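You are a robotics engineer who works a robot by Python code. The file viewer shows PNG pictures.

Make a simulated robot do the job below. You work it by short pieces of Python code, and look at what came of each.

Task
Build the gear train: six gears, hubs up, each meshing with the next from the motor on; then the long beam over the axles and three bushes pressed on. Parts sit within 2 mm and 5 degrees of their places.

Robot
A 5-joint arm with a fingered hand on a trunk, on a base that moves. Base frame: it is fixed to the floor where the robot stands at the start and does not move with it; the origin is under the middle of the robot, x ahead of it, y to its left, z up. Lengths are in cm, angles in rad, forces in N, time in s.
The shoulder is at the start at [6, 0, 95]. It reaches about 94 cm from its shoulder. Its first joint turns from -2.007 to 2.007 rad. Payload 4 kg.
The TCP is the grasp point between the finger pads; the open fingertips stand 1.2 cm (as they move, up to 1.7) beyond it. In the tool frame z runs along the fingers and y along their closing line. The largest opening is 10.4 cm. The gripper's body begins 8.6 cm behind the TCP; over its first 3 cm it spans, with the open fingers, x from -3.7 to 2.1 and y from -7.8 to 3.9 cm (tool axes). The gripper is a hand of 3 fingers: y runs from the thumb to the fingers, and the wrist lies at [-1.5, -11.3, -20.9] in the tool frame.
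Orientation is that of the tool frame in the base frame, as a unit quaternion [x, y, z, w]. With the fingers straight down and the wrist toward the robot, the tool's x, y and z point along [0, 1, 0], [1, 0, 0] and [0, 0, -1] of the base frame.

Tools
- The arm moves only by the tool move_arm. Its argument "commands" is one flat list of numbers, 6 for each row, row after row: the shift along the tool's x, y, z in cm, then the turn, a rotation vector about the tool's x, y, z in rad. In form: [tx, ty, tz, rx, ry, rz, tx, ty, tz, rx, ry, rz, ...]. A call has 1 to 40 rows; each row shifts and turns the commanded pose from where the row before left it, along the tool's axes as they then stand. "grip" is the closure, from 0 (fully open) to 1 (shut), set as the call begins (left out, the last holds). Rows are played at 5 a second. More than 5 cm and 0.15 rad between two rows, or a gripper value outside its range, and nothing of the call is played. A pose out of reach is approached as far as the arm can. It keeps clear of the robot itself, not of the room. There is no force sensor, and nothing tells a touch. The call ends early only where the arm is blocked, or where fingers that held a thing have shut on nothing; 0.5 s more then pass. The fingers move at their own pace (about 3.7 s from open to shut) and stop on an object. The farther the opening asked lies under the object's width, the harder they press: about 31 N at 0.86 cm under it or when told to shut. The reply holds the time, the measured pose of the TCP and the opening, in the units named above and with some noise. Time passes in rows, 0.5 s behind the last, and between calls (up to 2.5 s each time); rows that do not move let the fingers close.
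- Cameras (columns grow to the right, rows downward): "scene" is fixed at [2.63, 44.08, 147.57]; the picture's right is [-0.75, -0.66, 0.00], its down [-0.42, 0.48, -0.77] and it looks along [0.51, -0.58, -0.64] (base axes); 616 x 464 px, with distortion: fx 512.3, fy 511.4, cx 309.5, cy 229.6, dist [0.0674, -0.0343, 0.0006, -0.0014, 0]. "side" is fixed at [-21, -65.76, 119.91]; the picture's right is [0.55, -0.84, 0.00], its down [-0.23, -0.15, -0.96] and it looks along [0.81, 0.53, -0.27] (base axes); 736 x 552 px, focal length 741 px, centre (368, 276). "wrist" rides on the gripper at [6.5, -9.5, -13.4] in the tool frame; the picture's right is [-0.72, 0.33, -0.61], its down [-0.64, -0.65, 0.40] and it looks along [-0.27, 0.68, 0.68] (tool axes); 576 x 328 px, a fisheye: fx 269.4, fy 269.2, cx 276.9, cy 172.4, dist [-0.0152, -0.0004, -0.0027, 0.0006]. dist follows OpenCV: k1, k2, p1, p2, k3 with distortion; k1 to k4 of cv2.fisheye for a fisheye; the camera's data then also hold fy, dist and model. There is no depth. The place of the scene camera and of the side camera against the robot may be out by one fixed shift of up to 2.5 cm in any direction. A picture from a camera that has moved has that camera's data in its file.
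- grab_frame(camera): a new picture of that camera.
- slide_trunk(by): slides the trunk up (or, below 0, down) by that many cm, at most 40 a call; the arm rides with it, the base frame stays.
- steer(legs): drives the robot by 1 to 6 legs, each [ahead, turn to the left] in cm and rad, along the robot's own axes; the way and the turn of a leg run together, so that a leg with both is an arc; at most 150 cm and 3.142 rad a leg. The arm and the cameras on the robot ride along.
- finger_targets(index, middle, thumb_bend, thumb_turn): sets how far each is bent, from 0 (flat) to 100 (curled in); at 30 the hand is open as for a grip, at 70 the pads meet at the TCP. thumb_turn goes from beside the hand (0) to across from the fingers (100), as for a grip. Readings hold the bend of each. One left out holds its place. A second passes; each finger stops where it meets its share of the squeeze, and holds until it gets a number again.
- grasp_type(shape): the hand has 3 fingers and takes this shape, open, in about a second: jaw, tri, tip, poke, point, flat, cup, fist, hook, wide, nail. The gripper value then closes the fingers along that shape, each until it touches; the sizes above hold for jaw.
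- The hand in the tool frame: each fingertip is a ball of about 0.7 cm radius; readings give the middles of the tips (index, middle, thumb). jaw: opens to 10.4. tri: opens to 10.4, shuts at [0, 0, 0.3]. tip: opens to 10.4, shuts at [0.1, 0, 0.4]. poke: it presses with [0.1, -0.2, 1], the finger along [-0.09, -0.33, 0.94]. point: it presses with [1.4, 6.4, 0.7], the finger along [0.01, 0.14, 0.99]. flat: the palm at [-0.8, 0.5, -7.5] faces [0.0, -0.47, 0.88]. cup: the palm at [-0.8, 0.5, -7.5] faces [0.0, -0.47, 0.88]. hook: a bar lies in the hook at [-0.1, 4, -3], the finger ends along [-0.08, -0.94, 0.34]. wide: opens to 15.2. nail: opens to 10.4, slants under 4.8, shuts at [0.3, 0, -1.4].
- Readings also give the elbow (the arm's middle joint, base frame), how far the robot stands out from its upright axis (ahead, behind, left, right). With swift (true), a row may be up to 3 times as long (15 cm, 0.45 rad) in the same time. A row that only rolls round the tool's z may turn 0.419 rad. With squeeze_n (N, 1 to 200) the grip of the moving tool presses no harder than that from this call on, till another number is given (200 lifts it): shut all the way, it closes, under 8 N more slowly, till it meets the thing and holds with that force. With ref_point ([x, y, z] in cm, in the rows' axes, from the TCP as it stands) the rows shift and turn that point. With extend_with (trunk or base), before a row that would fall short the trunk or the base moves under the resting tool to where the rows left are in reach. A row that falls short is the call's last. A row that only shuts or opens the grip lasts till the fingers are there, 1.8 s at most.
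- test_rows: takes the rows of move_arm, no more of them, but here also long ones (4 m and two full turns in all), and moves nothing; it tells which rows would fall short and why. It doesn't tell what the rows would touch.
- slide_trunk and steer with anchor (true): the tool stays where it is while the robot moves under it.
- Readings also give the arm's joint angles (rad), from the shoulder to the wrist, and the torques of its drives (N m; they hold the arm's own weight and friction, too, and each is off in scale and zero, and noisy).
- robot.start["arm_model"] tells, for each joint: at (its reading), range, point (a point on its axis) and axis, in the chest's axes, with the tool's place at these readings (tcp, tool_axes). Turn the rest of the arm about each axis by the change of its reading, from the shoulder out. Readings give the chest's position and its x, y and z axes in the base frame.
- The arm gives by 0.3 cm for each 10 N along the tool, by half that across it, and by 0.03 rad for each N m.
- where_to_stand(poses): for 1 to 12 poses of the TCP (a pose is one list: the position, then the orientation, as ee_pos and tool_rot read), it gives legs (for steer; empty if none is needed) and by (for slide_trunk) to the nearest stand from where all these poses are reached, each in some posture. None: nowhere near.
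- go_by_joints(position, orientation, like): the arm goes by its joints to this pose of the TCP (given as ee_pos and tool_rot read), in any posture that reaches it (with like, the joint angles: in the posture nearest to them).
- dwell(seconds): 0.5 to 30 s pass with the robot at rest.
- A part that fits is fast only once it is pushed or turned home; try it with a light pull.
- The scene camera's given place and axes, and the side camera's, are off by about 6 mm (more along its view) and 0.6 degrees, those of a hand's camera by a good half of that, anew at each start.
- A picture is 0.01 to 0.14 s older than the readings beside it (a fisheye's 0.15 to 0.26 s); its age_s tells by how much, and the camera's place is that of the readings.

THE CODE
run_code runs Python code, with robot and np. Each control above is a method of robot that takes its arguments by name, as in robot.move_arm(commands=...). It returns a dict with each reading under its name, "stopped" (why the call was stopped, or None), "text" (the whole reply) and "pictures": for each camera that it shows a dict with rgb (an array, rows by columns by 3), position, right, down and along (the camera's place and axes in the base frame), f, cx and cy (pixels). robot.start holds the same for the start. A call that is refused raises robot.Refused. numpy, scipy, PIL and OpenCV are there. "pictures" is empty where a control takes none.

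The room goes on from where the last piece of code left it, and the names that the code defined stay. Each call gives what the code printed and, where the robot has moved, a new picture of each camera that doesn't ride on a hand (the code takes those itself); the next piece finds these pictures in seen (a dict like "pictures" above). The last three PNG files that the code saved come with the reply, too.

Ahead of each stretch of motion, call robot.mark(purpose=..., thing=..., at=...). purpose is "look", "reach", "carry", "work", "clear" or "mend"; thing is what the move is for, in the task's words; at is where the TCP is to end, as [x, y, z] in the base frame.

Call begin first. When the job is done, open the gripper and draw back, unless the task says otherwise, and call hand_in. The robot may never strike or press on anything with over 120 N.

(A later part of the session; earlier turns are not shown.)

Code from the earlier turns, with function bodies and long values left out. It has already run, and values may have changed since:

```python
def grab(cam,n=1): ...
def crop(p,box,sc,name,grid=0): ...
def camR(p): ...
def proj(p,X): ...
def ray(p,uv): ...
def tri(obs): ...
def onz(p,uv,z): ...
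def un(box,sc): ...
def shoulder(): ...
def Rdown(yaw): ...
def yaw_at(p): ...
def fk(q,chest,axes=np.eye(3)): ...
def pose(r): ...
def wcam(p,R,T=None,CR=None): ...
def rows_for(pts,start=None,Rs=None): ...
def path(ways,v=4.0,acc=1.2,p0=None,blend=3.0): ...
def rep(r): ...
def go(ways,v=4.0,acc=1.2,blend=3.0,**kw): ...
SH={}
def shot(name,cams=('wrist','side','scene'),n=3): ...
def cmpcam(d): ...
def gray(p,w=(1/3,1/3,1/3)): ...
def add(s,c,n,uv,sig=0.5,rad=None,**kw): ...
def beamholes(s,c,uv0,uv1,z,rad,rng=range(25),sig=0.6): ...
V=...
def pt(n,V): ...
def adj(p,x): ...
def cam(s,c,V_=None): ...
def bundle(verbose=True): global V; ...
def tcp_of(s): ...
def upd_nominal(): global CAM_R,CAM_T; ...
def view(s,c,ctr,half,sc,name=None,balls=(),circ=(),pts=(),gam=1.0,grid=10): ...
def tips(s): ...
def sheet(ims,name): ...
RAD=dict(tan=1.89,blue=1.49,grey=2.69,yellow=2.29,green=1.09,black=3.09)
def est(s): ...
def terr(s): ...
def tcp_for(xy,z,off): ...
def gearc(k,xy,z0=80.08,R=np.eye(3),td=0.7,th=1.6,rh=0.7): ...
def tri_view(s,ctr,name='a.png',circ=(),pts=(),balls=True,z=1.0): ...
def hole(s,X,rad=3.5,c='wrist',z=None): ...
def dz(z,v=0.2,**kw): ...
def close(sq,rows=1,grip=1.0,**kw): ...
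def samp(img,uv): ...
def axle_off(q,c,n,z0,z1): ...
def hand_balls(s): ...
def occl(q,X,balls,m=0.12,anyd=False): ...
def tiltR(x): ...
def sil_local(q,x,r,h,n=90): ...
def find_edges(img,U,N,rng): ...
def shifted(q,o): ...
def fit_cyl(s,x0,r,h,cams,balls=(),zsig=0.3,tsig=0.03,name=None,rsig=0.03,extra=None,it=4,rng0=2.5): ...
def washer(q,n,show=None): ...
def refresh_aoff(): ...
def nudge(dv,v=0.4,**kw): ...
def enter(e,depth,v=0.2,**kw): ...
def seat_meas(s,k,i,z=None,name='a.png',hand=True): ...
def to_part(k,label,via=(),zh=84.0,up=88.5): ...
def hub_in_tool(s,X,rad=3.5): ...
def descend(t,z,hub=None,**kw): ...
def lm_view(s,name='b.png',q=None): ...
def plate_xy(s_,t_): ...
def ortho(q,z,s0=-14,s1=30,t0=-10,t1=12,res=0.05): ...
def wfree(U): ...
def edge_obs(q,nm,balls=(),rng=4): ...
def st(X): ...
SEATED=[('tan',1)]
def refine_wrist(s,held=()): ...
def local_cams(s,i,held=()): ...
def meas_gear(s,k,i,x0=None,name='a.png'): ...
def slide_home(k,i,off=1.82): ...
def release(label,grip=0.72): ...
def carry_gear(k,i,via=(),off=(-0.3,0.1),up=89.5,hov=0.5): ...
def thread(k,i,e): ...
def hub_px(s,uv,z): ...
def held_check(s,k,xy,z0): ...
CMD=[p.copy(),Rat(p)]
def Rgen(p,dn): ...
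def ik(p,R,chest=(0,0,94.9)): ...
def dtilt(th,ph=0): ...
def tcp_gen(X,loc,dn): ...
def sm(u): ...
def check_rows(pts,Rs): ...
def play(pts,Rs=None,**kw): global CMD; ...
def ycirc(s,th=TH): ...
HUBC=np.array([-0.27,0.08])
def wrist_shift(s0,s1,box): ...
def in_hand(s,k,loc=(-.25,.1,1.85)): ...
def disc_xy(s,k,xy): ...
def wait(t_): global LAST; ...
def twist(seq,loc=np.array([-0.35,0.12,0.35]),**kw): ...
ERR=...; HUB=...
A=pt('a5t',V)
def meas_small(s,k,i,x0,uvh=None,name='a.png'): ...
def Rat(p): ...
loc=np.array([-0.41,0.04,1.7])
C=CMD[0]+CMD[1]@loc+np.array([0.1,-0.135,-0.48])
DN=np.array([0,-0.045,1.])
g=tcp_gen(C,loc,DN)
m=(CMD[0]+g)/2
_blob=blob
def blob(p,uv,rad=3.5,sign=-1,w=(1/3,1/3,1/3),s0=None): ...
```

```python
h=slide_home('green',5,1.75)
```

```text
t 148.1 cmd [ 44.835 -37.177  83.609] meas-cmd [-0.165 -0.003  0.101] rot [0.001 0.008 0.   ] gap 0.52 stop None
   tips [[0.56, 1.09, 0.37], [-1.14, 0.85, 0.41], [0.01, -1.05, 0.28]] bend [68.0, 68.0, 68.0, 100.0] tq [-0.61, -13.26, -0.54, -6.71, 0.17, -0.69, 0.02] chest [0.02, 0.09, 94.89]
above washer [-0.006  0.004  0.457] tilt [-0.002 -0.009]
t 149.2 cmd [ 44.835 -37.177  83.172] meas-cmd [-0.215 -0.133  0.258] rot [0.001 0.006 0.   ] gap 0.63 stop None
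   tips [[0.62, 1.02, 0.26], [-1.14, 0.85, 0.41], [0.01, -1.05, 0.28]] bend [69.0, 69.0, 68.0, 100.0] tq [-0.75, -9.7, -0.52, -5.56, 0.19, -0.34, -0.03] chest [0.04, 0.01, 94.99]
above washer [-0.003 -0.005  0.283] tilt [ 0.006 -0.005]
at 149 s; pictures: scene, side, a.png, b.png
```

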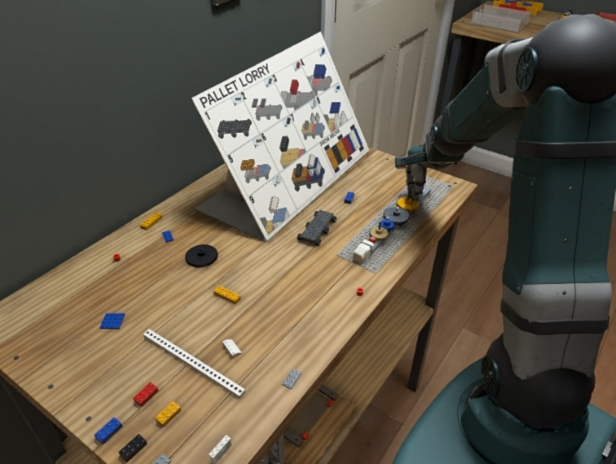

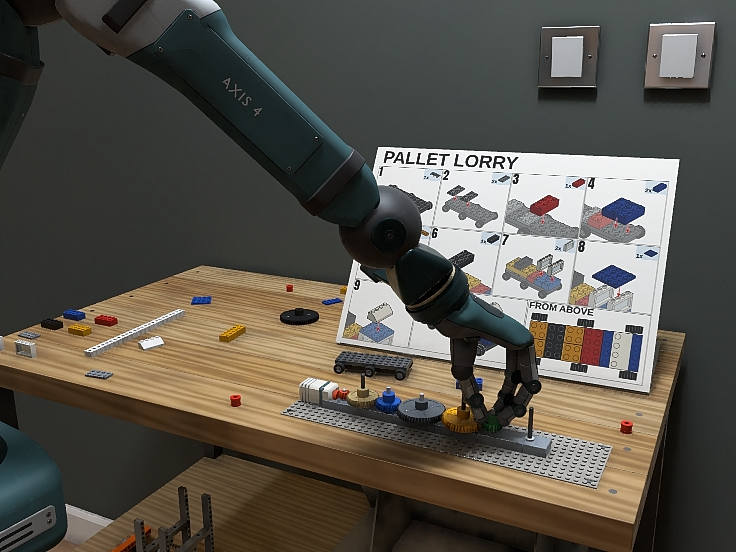

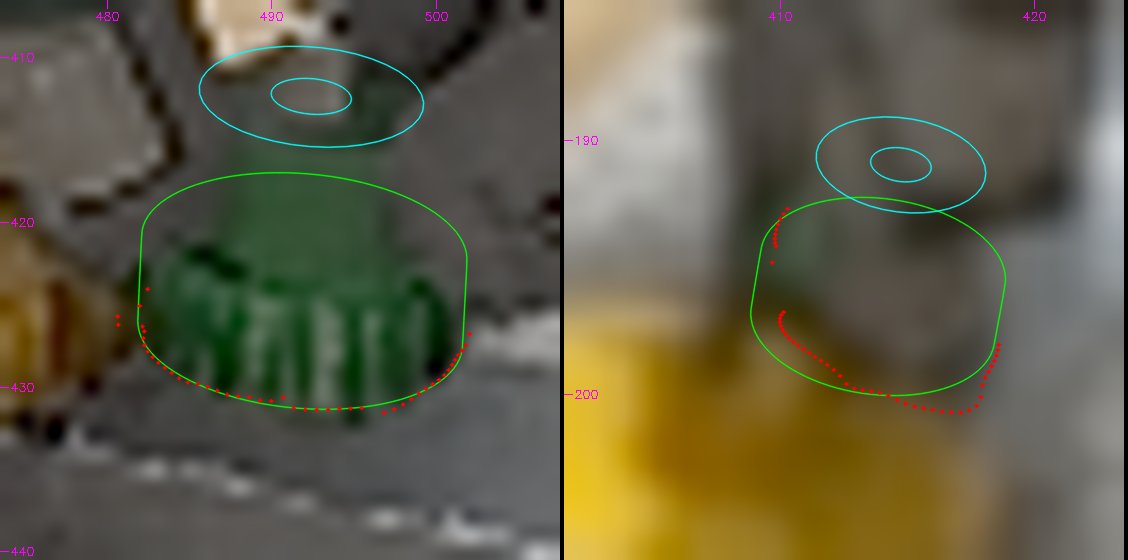

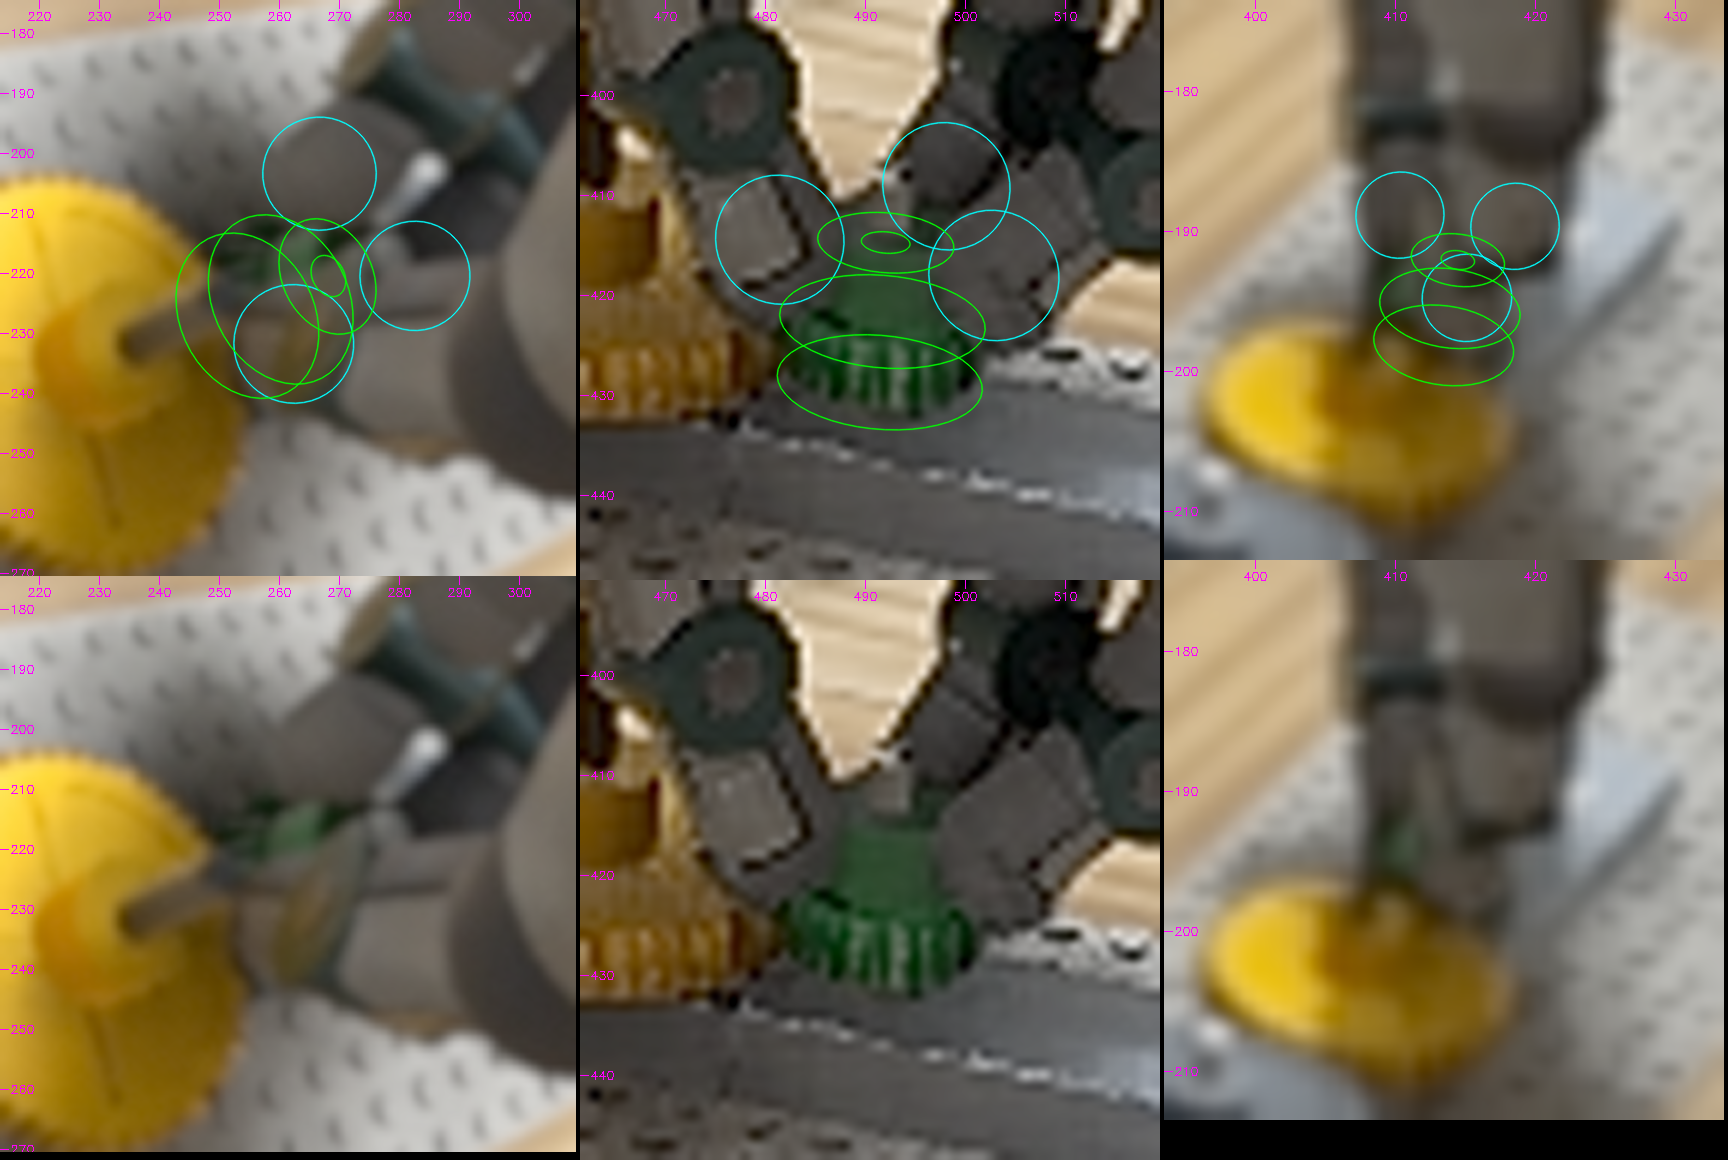

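```python
robot.mark(purpose='clear',thing='green gear',at=list(np.r_[CMD[0][:2],87]))
p0=CMD[0].copy()
r=play([p0+[0,0,z] for z in(.15,.28,.33,.38)],grip=0.8,squeeze_n=4)
r=go([np.r_[p0[:2],87.5]],v=1.5,acc=0.6)
shot('green5',n=3); seat_meas('green5','green',5,81.55)
tri_view('green5',pt('a5b',V)+[0,0,1],'b.png',circ=gearc('green',A,81.52),balls=False)
```

```text
t 150.5 cmd [ 44.835 -37.177  83.552] meas-cmd [-0.115 -0.043  0.068] rot [0.001 0.008 0.   ] gap 2.42 stop None
   tips [[0.6, 1.72, 0.32], [-1.11, 1.68, 0.4], [0.04, -2.22, 0.33]] bend [62.0, 62.0, 60.0, 100.0] tq [-1.08, -13.4, -0.51, -7.0, 0.17, -0.68, 0.02] chest [0.09, -0.04, 94.98]
t 151.8 cmd [ 44.835 -37.177  87.5  ] meas-cmd [-0.155  0.097 -0.05 ] rot [0.    0.003 0.   ] gap 2.23 stop None
   tips [[0.6, 1.72, 0.32], [-1.11, 1.68, 0.4], [0.03, -1.81, 0.23]] bend [62.0, 62.0, 61.0, 100.0] tq [-0.89, -12.51, -0.47, -7.53, 0.16, -0.56, 0.01] chest [0.09, -0.04, 94.98]
above washer [-0.005  0.015  0.127] tilt [ 0.02  -0.023]
at 152 s; pictures: scene, side, a.png, b.png
```

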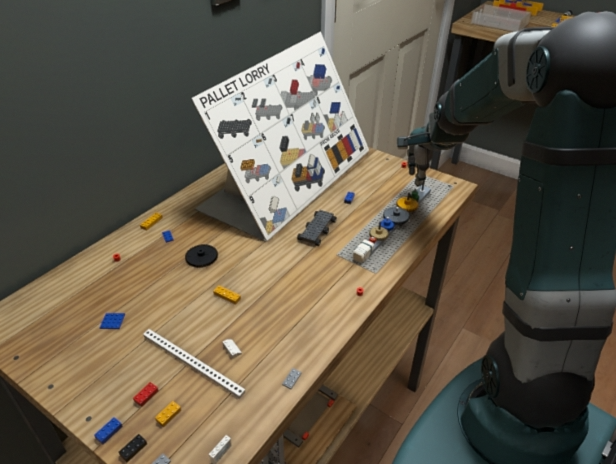

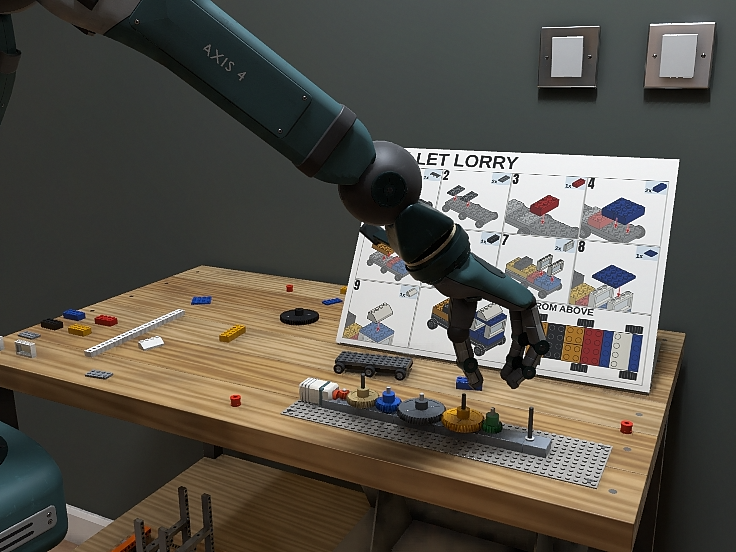

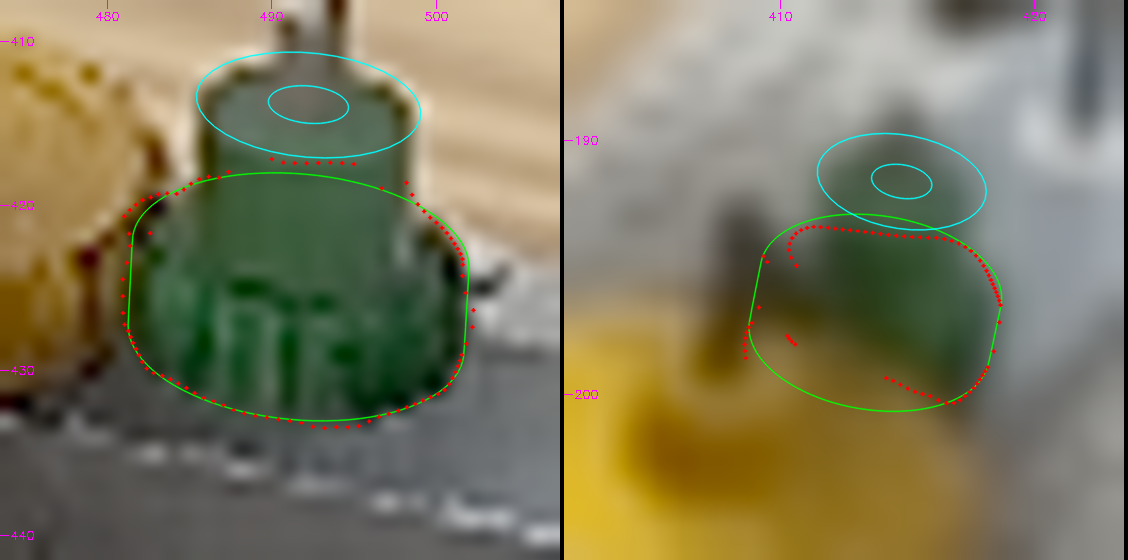

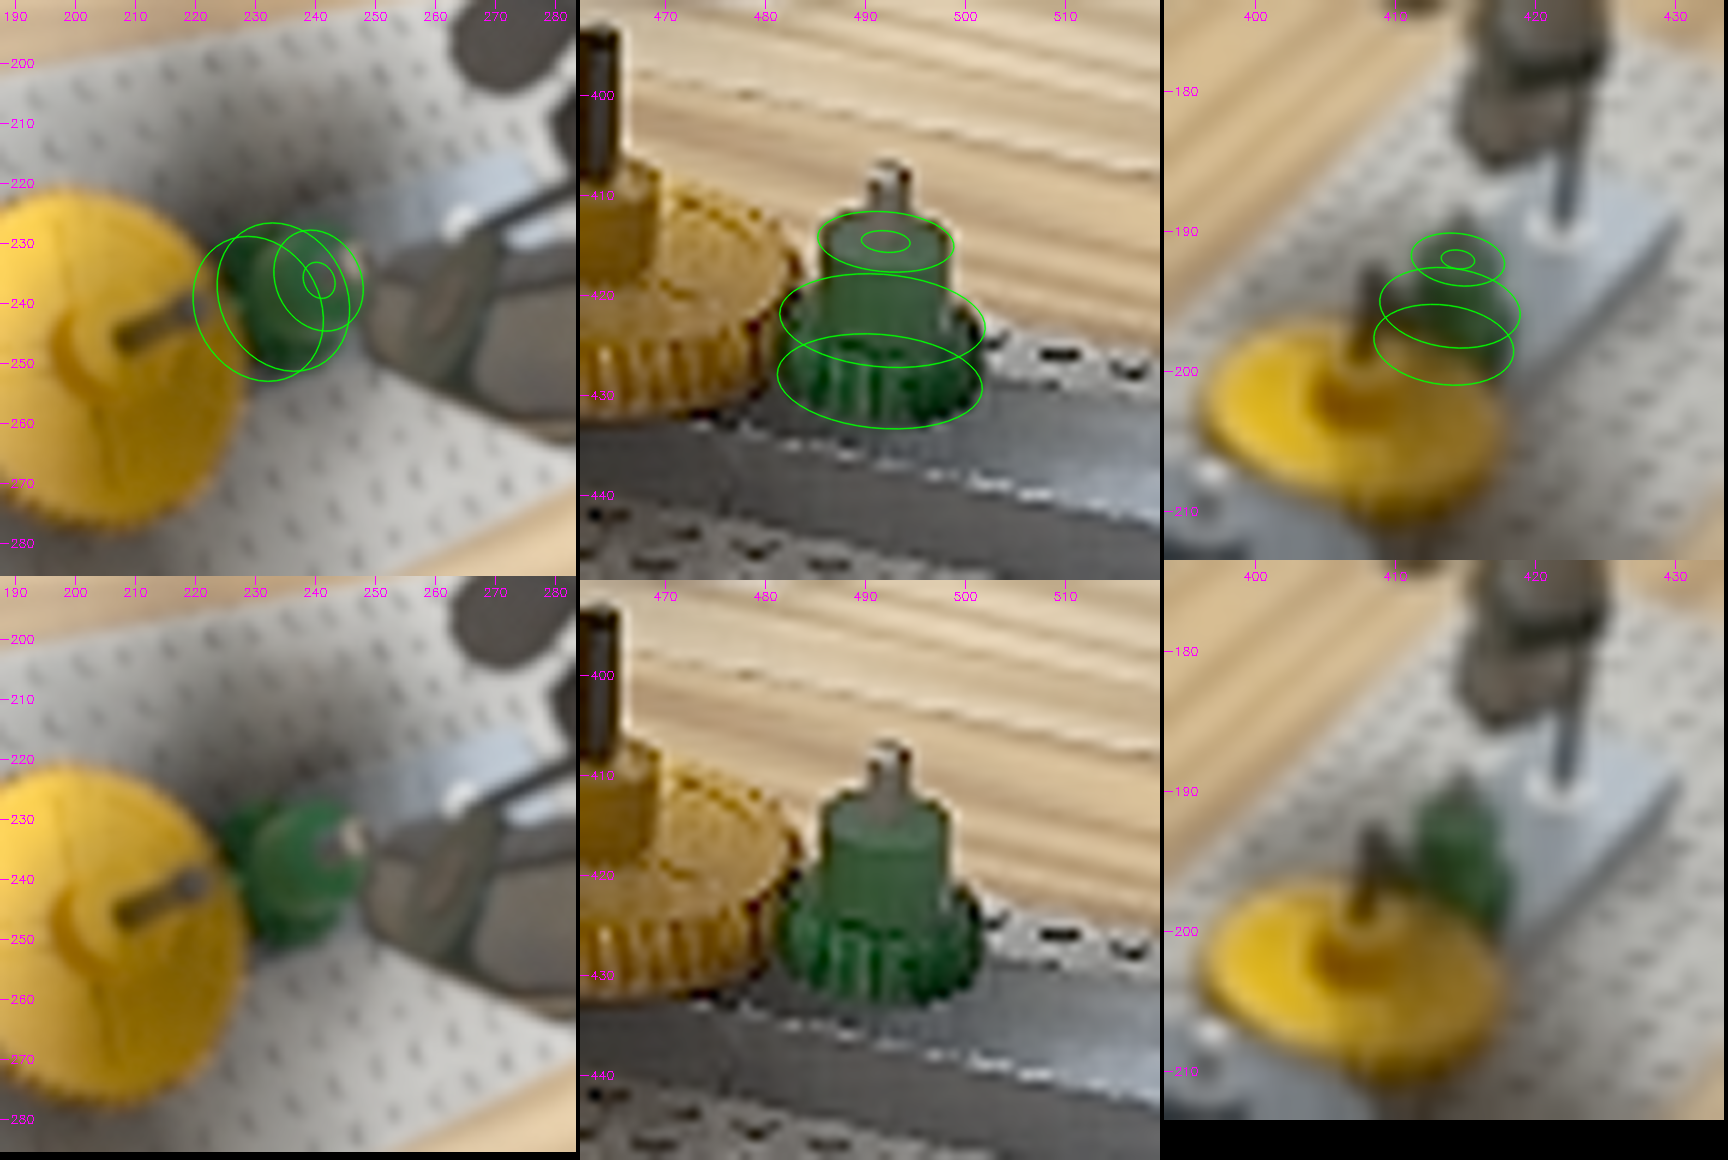

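```python
import inspect
if ('green',5) not in SEATED: SEATED.append(('green',5))
print(SEATED, CMD[0], DN)
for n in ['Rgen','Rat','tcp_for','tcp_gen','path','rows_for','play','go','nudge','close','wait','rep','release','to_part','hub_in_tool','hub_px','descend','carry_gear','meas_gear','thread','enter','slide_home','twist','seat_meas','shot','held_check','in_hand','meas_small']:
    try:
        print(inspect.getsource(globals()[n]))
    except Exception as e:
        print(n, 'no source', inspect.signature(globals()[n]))
```

```text
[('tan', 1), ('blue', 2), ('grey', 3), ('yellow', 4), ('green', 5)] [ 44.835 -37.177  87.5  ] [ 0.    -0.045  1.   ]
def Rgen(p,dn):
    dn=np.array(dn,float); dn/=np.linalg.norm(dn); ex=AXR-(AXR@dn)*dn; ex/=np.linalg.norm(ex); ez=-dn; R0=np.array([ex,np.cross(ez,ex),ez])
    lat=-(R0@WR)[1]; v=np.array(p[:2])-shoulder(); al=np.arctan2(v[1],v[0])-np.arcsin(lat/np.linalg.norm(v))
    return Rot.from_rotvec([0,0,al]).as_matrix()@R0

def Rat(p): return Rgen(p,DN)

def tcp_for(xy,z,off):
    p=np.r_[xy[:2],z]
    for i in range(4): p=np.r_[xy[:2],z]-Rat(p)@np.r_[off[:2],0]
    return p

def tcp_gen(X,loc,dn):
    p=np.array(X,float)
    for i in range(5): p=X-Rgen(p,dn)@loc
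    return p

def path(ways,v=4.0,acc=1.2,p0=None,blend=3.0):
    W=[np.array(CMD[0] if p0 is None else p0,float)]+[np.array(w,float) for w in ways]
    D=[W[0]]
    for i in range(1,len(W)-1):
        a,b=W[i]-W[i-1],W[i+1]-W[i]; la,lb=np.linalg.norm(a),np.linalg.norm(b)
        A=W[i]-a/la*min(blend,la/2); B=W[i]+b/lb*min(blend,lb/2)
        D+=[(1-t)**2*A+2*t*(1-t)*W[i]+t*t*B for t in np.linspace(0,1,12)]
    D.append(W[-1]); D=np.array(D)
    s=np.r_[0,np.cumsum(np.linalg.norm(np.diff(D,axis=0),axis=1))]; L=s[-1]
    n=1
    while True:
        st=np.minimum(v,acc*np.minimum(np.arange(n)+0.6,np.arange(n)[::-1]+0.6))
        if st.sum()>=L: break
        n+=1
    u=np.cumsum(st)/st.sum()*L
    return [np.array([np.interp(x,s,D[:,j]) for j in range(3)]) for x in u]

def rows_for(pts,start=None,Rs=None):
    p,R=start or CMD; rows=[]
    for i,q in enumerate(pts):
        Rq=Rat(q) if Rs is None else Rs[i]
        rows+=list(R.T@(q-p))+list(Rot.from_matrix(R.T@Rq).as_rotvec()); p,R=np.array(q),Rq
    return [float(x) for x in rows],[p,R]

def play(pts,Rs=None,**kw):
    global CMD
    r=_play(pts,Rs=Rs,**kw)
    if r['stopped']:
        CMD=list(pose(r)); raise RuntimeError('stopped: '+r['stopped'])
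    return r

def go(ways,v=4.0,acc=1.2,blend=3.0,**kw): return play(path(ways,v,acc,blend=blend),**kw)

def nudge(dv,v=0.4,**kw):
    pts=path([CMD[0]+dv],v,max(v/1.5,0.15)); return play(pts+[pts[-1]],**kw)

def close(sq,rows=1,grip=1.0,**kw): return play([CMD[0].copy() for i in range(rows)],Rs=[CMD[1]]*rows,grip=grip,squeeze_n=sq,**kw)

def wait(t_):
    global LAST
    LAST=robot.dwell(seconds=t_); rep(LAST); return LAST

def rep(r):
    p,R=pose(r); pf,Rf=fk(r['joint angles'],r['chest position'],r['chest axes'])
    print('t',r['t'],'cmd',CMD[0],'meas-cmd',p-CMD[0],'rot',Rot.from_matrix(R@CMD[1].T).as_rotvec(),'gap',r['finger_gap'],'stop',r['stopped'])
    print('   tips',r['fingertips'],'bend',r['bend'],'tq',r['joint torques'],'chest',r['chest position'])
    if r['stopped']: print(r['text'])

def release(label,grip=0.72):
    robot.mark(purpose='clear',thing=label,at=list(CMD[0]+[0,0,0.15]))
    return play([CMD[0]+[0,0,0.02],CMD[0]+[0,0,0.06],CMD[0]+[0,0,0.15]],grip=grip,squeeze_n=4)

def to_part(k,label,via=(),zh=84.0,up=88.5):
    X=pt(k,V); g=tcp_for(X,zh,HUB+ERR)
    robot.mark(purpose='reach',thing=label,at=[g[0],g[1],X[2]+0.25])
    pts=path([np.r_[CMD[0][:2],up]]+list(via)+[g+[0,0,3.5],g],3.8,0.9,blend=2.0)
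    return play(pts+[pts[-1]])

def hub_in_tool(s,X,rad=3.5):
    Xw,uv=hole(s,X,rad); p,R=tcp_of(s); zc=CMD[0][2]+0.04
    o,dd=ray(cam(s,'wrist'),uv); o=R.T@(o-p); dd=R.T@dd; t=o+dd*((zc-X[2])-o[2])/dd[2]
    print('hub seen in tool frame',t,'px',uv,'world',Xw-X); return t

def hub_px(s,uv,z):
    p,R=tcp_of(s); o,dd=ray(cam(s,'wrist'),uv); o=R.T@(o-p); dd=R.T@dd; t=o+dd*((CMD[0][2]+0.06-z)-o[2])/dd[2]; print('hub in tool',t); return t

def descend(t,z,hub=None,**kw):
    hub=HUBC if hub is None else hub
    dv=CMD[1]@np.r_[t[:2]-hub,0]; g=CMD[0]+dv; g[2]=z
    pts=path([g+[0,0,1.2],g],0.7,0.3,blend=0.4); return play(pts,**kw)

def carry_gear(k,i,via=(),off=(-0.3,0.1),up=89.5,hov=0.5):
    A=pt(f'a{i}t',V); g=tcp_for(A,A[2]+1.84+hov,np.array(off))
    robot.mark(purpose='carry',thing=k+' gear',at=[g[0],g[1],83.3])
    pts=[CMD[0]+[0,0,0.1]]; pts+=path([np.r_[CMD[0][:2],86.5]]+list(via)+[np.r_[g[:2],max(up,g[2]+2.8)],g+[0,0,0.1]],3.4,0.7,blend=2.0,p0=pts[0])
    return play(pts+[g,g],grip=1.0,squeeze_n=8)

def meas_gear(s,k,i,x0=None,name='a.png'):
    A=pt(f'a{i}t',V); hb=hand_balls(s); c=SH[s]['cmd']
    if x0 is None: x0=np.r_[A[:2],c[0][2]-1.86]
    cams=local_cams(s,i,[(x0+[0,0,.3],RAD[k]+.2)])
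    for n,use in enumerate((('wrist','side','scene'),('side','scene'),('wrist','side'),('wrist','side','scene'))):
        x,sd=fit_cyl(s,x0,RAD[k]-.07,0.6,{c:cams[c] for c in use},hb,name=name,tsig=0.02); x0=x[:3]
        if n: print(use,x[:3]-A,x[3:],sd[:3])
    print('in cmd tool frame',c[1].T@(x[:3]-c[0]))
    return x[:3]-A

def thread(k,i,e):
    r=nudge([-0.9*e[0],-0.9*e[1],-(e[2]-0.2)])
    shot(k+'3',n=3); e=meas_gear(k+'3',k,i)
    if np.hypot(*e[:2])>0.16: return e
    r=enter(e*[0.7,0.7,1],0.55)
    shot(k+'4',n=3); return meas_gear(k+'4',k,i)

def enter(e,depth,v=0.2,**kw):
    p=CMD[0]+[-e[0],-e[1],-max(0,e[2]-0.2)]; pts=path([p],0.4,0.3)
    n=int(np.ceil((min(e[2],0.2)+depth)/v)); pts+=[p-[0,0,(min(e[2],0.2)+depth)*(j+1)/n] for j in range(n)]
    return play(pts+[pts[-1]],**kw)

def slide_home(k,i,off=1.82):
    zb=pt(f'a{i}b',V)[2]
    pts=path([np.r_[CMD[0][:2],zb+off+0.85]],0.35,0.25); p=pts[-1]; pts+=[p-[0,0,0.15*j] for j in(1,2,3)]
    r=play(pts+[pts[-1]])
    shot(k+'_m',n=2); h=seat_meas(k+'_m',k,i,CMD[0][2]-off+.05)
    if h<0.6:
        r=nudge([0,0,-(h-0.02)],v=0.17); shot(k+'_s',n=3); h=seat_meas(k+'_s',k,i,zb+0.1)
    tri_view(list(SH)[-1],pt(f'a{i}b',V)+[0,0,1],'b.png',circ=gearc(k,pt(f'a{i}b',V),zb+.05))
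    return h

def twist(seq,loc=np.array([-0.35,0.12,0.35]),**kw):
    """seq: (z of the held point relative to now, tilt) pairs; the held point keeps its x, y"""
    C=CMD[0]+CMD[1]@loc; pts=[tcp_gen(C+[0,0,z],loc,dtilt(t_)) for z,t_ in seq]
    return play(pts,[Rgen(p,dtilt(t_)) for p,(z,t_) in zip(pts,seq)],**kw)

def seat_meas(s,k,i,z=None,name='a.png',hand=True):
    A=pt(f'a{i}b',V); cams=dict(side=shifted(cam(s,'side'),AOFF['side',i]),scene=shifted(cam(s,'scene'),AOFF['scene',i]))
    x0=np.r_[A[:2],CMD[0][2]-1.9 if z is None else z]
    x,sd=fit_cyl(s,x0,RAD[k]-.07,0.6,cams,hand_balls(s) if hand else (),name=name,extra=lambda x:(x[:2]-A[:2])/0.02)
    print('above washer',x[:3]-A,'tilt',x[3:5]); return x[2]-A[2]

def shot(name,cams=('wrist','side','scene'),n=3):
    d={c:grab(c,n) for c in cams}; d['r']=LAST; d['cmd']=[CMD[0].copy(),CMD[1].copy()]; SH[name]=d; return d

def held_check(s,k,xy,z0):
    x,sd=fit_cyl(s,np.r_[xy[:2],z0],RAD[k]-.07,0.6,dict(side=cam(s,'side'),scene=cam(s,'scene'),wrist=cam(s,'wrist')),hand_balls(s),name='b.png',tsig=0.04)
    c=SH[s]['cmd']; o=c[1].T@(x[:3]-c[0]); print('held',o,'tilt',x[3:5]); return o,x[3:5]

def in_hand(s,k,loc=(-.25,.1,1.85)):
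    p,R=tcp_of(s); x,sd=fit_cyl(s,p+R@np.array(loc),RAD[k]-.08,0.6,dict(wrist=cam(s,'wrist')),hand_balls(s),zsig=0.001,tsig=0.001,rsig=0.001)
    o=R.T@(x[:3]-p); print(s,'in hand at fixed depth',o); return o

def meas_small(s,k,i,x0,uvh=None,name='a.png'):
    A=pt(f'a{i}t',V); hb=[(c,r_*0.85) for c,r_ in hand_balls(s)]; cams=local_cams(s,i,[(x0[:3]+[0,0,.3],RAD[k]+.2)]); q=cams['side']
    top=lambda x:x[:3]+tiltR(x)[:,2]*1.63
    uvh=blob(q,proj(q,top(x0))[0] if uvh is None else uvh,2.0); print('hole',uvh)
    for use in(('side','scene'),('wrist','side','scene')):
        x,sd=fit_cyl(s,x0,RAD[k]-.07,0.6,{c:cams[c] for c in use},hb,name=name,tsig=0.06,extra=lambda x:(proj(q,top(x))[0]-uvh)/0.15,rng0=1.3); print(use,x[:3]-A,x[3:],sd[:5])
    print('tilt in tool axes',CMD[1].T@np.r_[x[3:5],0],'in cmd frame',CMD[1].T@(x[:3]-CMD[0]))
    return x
at 152 s; pictures: none, as the robot has not moved
```

```python
shot('k0',n=3)
print(RAD, V, HUB, ERR, HUBC)
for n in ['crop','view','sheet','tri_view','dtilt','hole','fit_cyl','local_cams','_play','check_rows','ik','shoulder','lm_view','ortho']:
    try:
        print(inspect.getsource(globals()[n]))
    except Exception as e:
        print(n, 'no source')
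from PIL import Image
Image.fromarray(np.clip(SH['k0']['scene']['rgb'],0,255).astype(np.uint8)).resize((1232,928),Image.LANCZOS).save('a.png')
Image.fromarray(np.clip(SH['k0']['side']['rgb'],0,255).astype(np.uint8)).resize((1472,1104),Image.LANCZOS).save('b.png')
Image.fromarray(np.clip(SH['k0']['wrist']['rgb'],0,255).astype(np.uint8)).resize((1152,656),Image.LANCZOS).save('c.png')
```

```text
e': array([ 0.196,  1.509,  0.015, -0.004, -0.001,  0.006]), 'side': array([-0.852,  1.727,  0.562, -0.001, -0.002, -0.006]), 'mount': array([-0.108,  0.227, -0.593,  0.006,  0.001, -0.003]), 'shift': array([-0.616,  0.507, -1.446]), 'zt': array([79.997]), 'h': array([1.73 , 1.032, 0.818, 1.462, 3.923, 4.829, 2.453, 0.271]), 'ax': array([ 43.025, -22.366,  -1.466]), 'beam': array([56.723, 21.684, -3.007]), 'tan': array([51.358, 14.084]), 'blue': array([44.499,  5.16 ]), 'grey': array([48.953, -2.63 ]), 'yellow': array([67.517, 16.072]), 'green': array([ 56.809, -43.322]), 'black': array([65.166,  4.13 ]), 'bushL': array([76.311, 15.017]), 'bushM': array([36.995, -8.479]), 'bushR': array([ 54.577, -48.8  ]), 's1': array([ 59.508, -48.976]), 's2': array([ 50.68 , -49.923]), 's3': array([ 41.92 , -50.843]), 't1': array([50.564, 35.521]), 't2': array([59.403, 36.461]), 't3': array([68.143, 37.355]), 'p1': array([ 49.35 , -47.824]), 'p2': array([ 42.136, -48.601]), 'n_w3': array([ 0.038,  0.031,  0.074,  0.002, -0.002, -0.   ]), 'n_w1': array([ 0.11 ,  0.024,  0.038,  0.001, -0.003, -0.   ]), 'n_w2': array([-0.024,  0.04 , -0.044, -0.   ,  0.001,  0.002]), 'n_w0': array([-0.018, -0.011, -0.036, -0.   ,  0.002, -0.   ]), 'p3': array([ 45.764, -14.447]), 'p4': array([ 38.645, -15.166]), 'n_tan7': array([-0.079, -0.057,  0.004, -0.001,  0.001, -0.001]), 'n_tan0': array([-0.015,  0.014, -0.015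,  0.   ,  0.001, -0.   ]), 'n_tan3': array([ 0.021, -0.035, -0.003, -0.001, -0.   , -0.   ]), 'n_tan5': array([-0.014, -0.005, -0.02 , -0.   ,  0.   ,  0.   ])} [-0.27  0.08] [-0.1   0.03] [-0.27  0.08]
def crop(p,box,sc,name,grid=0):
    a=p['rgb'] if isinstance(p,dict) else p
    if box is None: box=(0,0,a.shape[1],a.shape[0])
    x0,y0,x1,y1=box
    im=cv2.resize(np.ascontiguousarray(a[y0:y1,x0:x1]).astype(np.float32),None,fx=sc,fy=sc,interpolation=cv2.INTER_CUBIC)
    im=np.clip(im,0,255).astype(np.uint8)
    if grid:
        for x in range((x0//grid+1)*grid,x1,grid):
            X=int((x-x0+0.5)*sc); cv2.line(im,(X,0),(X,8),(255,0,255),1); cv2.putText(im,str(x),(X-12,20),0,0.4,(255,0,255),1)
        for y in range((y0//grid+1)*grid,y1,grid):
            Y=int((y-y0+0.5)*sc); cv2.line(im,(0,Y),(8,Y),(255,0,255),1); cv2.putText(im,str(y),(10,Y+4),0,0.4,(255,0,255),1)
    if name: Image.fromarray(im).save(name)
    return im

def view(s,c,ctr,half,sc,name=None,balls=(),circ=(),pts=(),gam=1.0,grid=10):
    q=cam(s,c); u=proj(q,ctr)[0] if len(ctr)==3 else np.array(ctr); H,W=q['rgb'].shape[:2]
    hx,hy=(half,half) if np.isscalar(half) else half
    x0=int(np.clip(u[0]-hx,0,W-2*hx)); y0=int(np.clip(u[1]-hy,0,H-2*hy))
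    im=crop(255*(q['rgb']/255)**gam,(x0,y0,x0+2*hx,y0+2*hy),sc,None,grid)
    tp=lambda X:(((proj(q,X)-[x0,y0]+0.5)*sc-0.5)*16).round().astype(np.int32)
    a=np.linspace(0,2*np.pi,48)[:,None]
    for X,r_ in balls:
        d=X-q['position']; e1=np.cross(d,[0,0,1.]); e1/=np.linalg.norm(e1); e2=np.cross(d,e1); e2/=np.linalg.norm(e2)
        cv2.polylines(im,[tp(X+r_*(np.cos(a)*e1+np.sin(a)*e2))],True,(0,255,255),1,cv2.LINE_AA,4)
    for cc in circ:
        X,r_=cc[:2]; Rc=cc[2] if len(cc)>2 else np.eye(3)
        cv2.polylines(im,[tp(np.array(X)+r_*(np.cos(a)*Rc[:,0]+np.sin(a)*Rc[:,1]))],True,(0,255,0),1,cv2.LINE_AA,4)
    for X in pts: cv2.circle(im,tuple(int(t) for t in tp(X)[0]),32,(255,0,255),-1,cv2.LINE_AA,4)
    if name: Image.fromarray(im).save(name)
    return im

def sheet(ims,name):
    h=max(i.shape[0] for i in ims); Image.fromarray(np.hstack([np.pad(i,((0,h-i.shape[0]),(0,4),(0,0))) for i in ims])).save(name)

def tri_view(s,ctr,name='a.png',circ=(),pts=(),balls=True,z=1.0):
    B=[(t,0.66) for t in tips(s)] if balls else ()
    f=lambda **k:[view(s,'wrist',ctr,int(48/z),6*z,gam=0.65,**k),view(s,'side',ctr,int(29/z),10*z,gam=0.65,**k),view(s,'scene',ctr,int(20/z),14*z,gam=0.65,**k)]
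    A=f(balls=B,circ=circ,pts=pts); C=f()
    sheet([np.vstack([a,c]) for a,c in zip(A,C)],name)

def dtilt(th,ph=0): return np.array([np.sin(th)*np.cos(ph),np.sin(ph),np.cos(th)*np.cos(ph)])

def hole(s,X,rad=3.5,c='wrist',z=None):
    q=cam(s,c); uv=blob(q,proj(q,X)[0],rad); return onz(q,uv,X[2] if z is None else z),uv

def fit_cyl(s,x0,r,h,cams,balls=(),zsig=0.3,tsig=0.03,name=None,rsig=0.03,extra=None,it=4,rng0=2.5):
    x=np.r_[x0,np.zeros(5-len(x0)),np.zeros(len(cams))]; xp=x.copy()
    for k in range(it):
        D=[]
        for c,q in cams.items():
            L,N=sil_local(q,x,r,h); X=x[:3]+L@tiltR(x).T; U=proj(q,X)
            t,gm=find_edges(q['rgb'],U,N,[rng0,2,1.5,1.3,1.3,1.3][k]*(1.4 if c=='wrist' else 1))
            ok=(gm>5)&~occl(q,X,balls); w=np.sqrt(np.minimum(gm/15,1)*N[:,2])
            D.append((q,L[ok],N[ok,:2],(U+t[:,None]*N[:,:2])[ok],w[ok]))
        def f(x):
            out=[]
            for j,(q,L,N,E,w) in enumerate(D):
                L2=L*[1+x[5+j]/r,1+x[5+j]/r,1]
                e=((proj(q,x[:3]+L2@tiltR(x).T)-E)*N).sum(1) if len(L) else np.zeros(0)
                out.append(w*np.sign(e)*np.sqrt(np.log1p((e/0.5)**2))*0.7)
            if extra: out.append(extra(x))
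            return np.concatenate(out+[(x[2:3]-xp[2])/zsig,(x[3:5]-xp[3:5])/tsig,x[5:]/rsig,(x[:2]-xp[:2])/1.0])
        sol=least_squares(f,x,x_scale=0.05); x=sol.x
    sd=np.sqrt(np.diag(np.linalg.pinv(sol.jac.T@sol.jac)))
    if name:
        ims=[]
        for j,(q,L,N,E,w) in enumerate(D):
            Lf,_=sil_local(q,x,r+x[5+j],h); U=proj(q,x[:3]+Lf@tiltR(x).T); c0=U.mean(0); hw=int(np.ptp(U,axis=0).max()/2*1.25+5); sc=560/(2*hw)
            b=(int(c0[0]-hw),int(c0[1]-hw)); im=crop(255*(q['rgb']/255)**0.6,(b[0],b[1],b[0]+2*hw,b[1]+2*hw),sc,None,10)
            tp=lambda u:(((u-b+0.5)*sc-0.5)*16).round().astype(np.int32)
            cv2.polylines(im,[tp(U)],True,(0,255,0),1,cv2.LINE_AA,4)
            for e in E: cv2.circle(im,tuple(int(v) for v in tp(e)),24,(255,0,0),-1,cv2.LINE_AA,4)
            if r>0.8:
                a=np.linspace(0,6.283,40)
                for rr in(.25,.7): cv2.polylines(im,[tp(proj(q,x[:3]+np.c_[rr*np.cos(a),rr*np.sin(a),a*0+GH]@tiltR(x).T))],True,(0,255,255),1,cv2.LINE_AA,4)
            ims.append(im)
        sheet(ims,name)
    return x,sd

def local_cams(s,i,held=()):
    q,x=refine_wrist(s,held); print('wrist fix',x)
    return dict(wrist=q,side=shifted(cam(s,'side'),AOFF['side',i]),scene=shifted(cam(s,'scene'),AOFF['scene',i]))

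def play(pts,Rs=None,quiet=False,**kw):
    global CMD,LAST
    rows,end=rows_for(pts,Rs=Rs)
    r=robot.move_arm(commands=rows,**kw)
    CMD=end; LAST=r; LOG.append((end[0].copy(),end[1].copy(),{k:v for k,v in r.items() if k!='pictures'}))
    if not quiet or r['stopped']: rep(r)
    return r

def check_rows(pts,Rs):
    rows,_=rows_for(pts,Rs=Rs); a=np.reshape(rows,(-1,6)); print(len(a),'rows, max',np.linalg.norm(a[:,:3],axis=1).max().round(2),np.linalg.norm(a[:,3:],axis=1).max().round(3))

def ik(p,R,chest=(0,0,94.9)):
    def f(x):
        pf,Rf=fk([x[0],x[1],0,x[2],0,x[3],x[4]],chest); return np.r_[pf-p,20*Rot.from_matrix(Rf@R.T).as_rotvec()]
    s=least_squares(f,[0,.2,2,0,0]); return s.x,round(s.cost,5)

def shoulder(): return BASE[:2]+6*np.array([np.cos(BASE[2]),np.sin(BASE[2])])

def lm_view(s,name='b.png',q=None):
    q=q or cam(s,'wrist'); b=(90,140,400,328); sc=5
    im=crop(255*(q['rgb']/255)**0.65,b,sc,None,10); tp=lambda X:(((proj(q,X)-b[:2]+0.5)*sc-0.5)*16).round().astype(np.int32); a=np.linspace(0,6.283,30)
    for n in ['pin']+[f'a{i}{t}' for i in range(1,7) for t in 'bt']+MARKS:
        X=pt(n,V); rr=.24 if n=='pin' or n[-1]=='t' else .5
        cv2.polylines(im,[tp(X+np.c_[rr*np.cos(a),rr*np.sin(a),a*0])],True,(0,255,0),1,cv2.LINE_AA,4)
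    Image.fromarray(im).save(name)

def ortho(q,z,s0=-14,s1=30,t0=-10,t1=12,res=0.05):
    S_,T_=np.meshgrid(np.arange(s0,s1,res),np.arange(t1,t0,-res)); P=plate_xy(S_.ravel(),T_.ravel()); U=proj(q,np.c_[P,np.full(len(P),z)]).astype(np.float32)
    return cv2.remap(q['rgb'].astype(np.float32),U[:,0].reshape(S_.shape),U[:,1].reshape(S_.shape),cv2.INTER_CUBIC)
at 152 s; pictures: a.png, b.png, c.png
```

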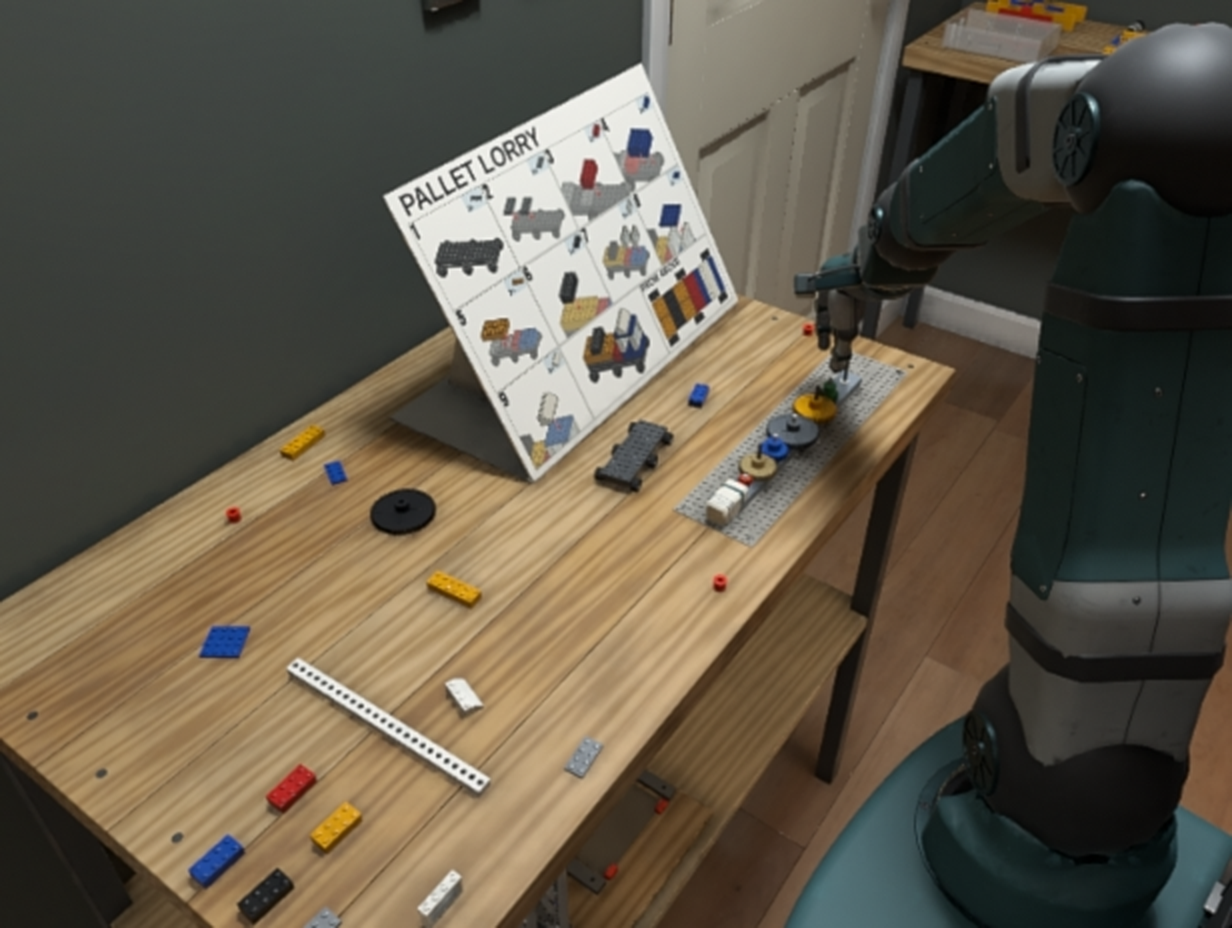

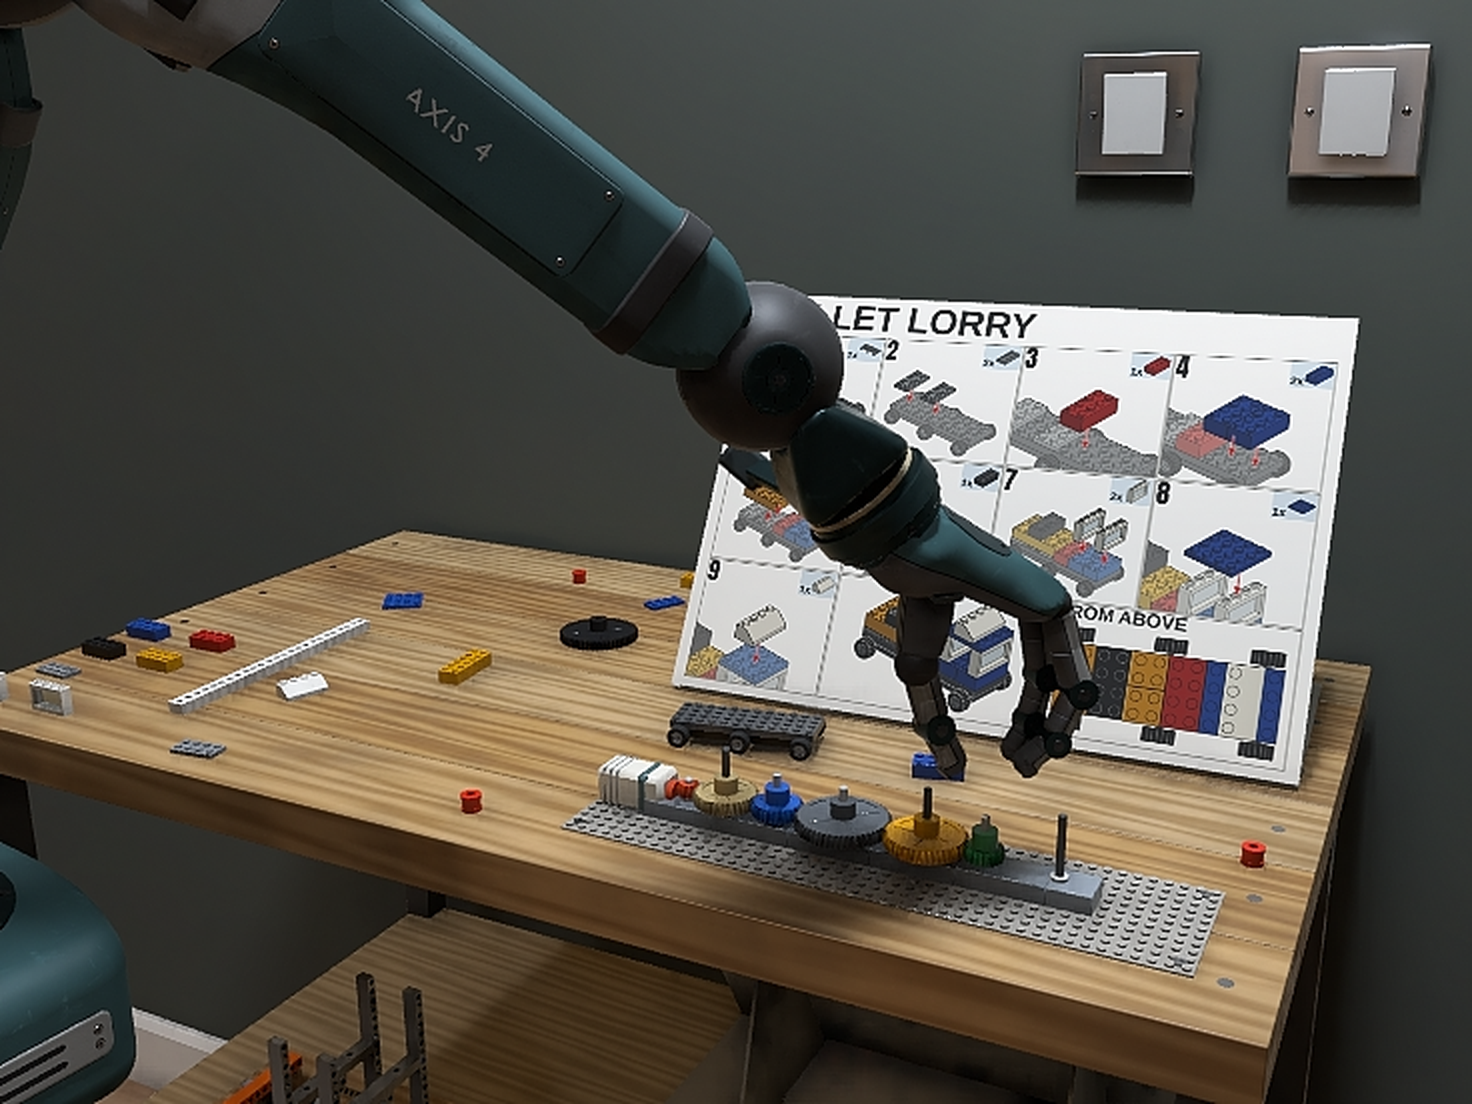

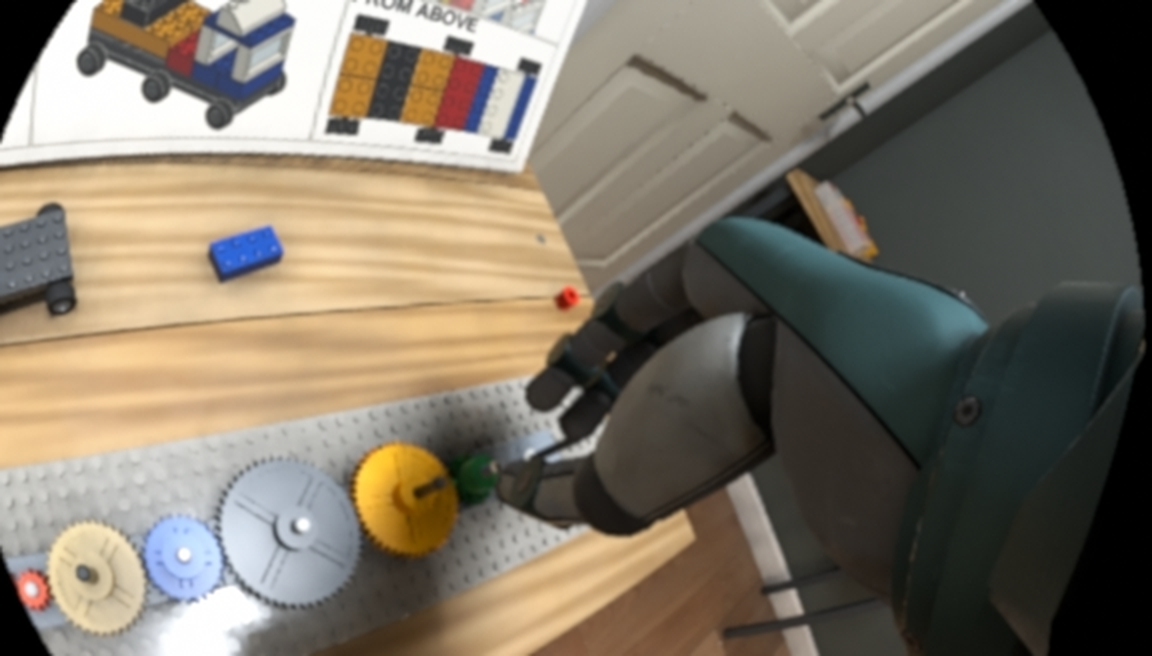

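```python
DN=np.array([0,0,1.])
X=pt('black',V); g=tcp_for(X,84.0,HUB+ERR)
pts=path([[46,-33,89.5],[50,-10,90],[58,2,89],g+[0,0,3.5],g],3.8,0.9,blend=2.5)
pts=pts+[pts[-1]]
Rs=[Rgen(p,[0,-0.045*max(0,1-(j+1)/4),1]) for j,p in enumerate(pts)]
check_rows(pts,Rs)
robot.mark(purpose='reach',thing='black gear',at=[g[0],g[1],81.85])
r=play(pts,Rs,grip=0.73,squeeze_n=4)
shot('black0',n=3)
t=hub_in_tool('black0',X)
tri_view('black0',X,'a.png',circ=gearc('black',X,80.05),z=0.8)
```

```text
19 rows, max 3.77 0.082
t 155.8 cmd [65.038  4.494 84.   ] meas-cmd [ 0.102 -0.064 -0.05 ] rot [ 0.003  0.006 -0.008] gap 2.82 stop None
   tips [[0.54, 2.05, 0.43], [-1.16, 2.16, 0.46], [-0.01, -2.16, 0.35]] bend [59.0, 59.0, 59.0, 100.0] tq [-0.72, -16.18, -0.39, -7.08, 0.2, -0.67, 0.02] chest [0.09, -0.03, 94.98]
hub seen in tool frame [-0.23   0.03   2.312] px [254.371 228.709] world [-0.178 -0.198  0.   ]
at 156 s; pictures: scene, side, a.png
```

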